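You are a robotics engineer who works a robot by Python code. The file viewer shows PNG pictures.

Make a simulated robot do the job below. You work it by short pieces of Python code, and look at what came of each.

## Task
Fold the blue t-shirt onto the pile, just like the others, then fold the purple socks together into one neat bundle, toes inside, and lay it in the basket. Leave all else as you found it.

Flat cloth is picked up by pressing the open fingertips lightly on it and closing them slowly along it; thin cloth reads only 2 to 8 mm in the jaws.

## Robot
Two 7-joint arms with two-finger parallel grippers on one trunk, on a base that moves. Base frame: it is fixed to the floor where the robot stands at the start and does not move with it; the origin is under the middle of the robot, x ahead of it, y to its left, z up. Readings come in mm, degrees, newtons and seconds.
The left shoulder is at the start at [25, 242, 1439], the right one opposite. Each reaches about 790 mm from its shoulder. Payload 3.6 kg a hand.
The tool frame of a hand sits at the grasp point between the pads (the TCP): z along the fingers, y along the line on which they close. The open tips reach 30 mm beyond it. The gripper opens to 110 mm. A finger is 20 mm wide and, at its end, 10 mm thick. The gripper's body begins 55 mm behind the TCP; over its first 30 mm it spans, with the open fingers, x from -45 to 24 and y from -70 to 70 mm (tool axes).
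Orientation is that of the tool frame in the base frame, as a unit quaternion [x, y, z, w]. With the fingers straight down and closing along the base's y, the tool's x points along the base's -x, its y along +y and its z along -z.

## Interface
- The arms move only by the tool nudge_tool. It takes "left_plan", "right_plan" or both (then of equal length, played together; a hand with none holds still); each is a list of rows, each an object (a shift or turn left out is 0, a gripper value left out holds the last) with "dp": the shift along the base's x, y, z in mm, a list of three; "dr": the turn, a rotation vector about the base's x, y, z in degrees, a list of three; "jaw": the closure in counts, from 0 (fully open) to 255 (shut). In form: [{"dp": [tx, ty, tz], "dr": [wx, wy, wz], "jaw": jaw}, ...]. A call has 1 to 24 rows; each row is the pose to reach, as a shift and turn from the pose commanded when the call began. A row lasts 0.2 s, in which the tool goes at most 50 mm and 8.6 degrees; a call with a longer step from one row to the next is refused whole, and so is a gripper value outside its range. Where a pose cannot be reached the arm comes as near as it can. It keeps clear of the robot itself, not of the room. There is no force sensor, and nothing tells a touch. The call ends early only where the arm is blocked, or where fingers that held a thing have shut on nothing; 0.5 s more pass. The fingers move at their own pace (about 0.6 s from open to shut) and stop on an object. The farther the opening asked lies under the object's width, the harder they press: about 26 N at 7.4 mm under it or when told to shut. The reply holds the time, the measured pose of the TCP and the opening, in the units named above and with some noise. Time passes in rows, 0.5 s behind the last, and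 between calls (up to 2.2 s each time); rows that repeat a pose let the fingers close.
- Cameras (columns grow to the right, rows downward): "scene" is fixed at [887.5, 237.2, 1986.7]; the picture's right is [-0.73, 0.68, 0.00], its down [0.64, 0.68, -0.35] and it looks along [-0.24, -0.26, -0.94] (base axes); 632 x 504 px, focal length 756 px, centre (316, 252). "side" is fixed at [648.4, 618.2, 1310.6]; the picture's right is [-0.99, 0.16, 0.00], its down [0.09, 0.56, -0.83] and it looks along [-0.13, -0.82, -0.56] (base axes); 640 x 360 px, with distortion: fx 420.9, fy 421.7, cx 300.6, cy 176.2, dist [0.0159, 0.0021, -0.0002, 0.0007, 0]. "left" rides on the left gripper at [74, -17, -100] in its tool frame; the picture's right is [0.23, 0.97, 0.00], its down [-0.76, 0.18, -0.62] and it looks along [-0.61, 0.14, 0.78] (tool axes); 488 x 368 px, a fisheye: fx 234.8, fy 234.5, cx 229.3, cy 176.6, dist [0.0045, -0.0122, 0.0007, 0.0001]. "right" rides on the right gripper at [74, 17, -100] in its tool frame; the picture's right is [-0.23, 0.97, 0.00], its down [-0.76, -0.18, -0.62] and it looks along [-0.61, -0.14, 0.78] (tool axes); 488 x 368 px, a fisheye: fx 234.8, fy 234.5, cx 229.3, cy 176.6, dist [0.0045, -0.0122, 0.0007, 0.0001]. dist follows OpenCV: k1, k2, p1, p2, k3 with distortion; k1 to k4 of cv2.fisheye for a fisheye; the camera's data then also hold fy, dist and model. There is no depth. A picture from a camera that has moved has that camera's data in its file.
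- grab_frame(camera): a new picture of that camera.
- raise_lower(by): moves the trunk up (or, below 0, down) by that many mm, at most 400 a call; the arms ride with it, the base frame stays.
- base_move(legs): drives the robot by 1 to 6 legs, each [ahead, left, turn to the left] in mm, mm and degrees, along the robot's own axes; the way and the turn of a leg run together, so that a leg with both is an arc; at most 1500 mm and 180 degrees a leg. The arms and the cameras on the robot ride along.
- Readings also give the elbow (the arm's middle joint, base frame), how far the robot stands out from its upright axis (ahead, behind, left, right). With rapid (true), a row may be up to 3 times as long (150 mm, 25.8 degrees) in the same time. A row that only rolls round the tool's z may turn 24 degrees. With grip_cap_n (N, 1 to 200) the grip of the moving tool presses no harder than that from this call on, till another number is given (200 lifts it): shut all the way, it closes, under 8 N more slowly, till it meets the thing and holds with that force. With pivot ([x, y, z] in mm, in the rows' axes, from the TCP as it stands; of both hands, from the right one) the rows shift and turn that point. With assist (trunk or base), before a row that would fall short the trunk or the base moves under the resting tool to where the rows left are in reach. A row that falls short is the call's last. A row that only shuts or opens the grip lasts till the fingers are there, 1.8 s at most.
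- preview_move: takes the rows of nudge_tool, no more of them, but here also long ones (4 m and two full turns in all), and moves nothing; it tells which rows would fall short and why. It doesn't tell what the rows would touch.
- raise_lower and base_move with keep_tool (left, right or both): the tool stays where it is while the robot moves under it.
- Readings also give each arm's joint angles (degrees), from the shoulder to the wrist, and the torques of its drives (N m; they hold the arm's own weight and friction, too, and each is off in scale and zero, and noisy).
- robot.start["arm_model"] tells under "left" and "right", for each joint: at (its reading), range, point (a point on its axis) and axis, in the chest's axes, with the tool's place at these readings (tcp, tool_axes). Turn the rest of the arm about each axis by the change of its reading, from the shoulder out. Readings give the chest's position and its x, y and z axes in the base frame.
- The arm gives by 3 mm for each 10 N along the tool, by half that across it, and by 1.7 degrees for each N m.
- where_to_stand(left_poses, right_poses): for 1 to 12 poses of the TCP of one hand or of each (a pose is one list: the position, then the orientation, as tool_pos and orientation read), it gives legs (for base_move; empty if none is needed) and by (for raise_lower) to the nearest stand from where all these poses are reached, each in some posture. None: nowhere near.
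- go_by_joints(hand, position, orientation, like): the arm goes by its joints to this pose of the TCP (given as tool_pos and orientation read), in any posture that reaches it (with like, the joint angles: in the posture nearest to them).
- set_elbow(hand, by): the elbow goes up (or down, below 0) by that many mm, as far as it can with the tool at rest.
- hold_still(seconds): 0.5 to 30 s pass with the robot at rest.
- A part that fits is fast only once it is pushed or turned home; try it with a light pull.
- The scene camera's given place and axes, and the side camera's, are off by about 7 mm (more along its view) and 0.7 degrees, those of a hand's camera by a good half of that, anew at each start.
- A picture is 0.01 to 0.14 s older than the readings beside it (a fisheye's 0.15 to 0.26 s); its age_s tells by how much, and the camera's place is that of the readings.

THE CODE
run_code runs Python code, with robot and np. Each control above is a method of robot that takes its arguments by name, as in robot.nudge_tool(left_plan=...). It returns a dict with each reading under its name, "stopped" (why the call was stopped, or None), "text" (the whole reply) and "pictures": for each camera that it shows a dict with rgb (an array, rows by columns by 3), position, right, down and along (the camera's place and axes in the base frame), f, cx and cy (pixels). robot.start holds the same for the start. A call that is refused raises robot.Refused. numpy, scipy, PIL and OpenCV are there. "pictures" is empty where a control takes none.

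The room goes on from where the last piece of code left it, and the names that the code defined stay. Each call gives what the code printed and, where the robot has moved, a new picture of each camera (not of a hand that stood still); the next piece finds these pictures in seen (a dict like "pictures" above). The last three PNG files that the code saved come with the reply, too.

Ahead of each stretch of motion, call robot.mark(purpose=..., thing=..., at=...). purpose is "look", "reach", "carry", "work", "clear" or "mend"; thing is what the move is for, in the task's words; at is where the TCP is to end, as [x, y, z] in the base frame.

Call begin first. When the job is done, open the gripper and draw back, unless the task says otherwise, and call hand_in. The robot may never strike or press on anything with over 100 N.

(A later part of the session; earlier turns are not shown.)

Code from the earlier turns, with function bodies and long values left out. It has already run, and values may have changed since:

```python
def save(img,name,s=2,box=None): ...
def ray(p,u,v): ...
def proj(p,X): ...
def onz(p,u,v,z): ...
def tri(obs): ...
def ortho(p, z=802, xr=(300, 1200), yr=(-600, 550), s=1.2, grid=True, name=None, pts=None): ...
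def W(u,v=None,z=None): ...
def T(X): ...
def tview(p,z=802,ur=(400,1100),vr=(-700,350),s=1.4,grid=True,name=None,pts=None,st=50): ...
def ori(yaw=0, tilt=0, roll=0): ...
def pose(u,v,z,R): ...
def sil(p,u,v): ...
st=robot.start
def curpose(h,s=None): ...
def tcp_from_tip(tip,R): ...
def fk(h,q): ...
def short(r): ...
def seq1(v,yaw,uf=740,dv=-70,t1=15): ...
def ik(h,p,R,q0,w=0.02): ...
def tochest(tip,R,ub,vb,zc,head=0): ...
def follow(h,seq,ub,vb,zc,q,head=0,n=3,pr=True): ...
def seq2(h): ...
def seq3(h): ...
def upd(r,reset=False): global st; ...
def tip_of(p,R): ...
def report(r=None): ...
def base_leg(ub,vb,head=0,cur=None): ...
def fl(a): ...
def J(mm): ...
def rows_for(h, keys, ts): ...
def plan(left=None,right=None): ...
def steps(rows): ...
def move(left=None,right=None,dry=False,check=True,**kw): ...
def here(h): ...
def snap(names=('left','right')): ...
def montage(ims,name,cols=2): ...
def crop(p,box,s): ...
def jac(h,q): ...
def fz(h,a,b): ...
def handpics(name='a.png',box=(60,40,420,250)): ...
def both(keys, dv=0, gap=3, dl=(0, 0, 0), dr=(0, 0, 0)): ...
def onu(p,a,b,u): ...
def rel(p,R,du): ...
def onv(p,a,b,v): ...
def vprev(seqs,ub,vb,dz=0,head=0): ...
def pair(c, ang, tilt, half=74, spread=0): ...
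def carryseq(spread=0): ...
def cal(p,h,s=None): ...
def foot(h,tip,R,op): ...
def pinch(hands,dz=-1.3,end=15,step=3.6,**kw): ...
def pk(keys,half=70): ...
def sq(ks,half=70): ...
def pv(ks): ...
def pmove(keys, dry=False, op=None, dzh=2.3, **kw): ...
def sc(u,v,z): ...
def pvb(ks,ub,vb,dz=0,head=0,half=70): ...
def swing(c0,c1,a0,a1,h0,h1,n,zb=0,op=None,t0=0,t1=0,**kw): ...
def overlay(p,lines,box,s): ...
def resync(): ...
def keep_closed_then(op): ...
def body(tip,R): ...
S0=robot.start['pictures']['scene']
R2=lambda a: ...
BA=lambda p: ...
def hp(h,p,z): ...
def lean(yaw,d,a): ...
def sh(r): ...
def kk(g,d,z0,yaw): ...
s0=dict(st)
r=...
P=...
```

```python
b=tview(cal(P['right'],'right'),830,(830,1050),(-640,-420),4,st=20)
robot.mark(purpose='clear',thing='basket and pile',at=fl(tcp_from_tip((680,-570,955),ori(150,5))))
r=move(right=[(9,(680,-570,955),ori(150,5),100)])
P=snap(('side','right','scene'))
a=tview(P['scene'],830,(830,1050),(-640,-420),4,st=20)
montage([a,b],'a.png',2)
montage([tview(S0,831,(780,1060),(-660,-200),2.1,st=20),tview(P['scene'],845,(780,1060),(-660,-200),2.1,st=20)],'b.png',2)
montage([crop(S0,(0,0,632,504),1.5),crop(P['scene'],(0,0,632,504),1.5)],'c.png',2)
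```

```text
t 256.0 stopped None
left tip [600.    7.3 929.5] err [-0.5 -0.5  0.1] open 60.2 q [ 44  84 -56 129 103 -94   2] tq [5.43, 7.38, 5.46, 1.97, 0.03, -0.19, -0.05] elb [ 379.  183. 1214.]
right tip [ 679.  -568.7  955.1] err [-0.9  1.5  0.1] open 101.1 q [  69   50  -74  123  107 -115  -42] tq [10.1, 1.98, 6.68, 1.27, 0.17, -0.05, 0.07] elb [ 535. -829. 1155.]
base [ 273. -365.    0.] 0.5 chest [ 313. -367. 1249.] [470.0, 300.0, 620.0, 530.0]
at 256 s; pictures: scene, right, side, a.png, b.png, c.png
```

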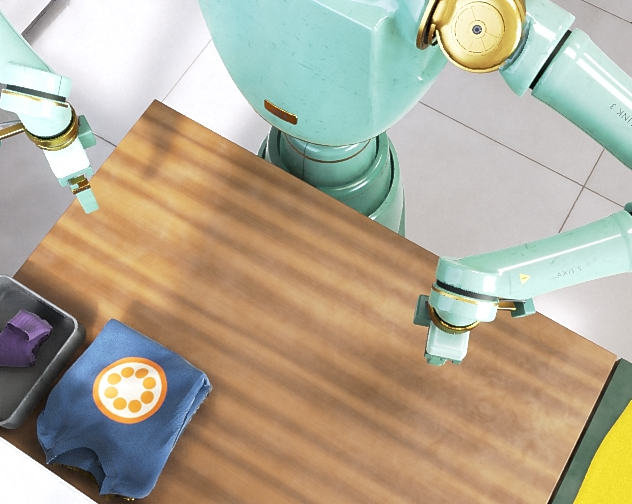

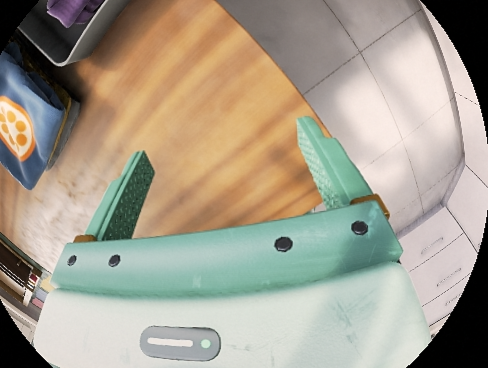

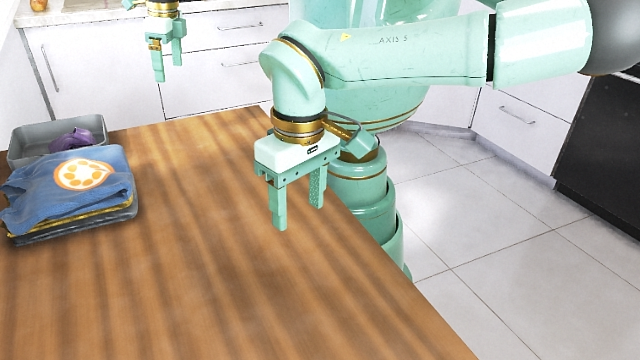

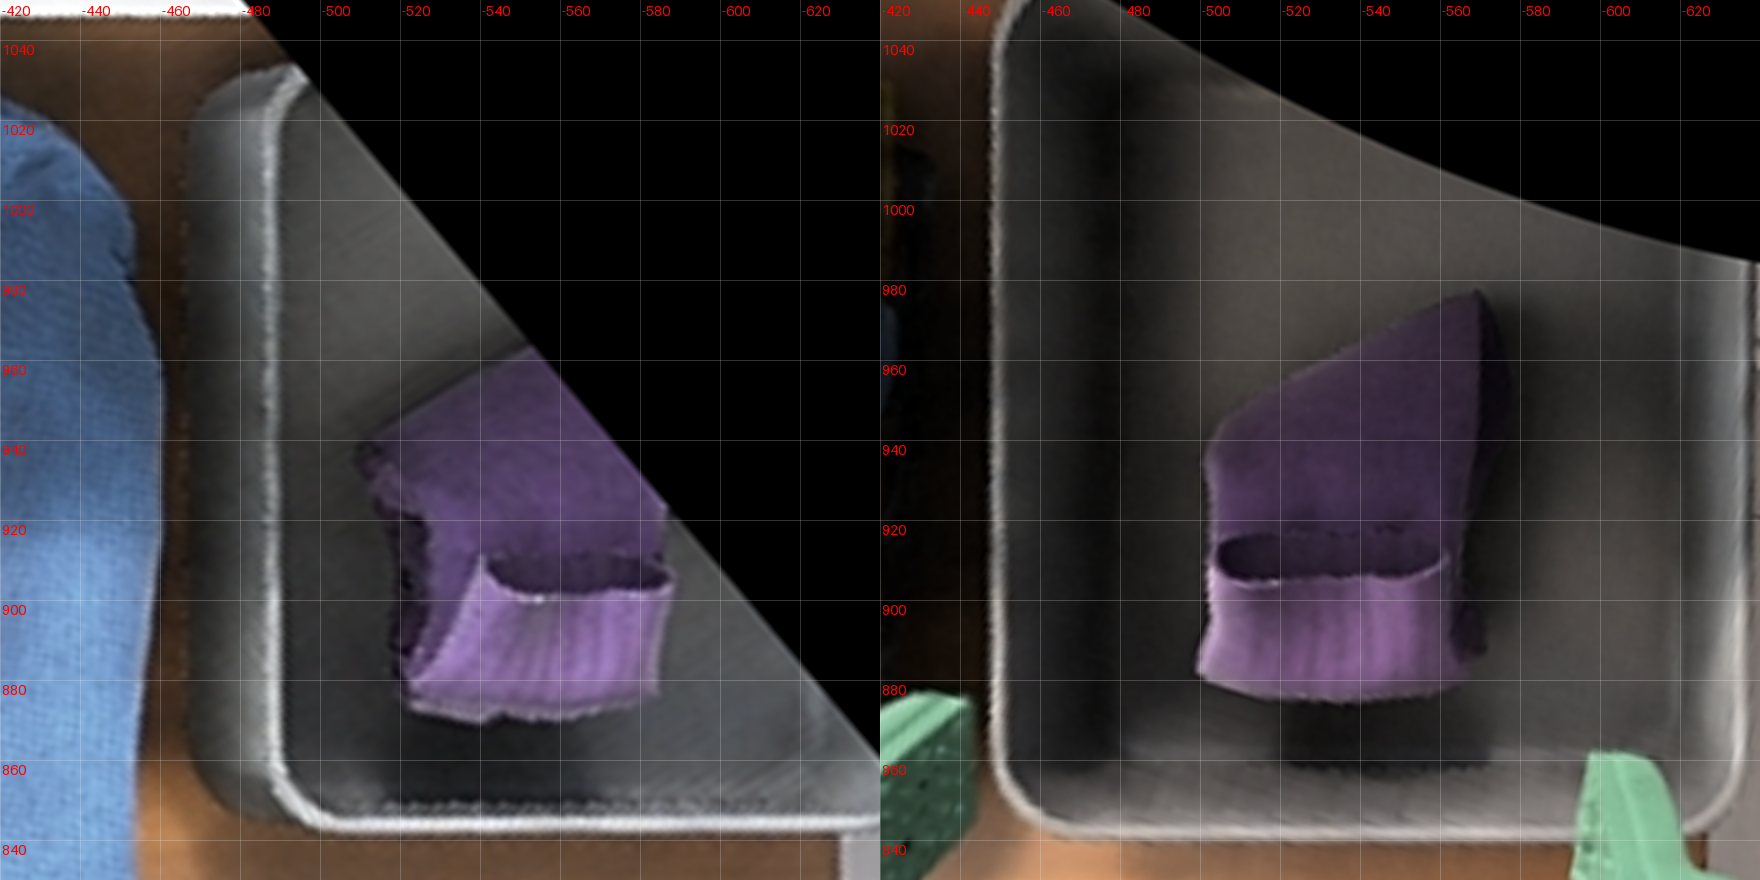

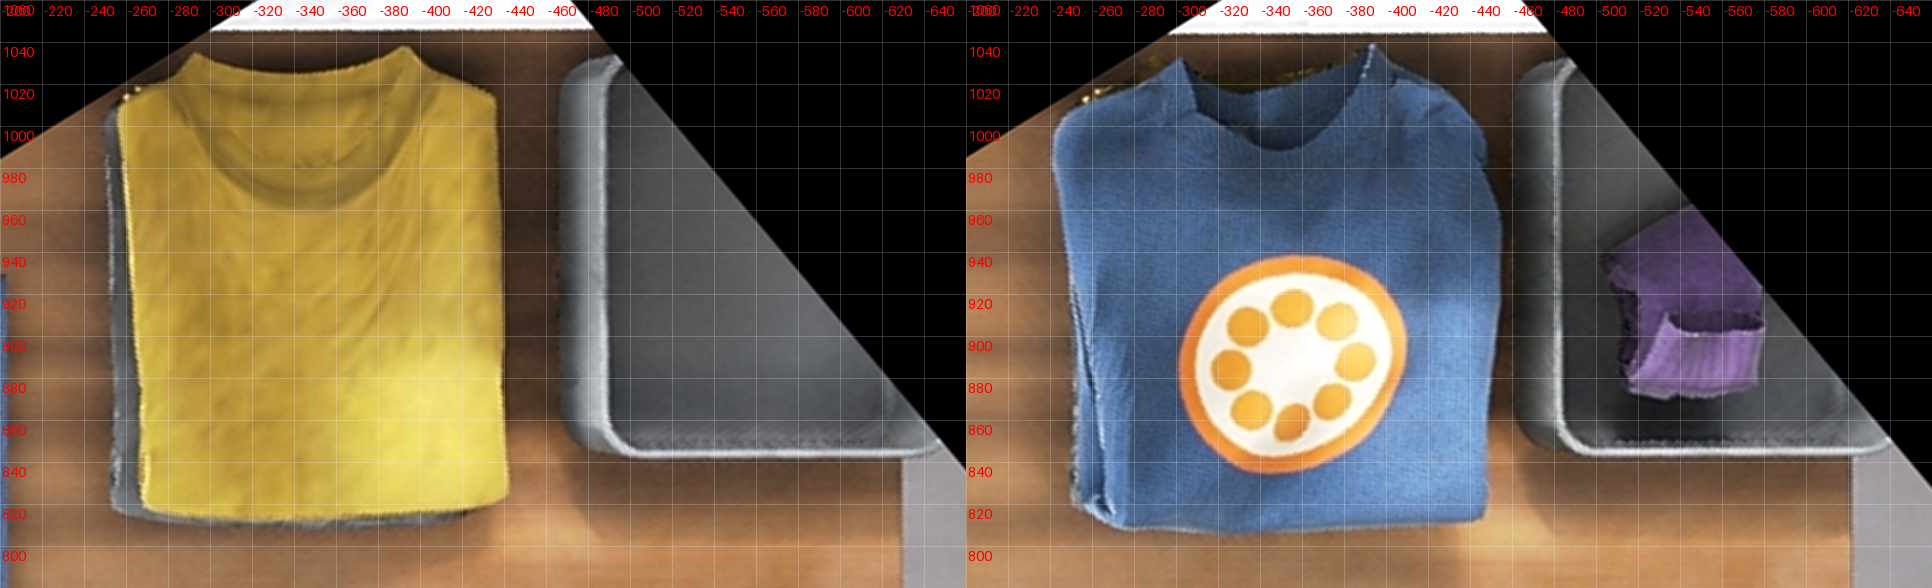

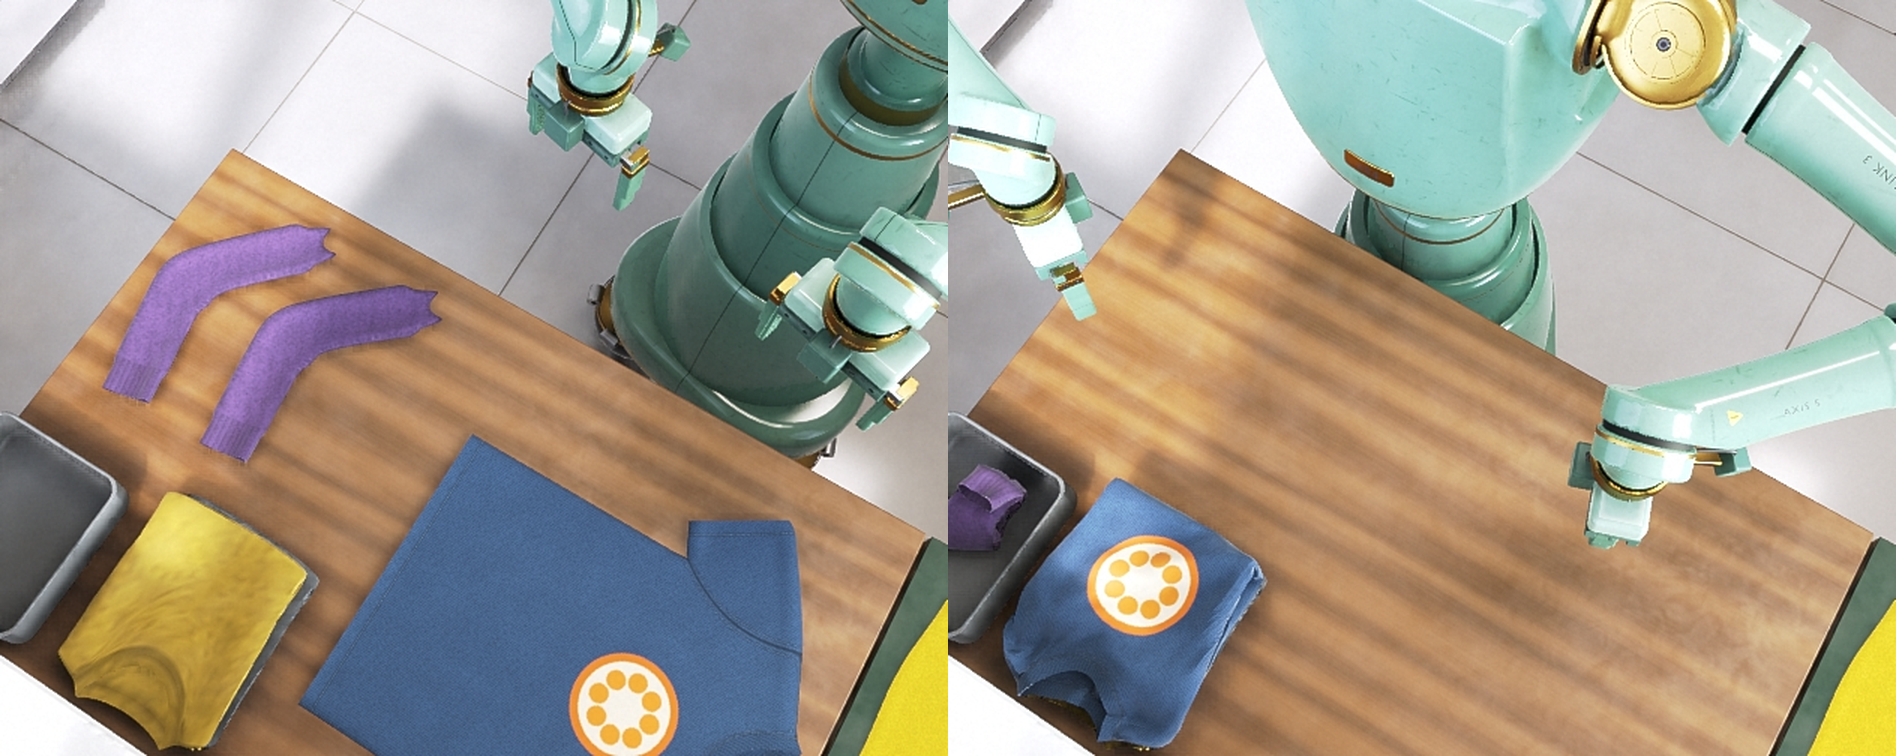

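Request:
hand_in()

```text
Handed in.
```

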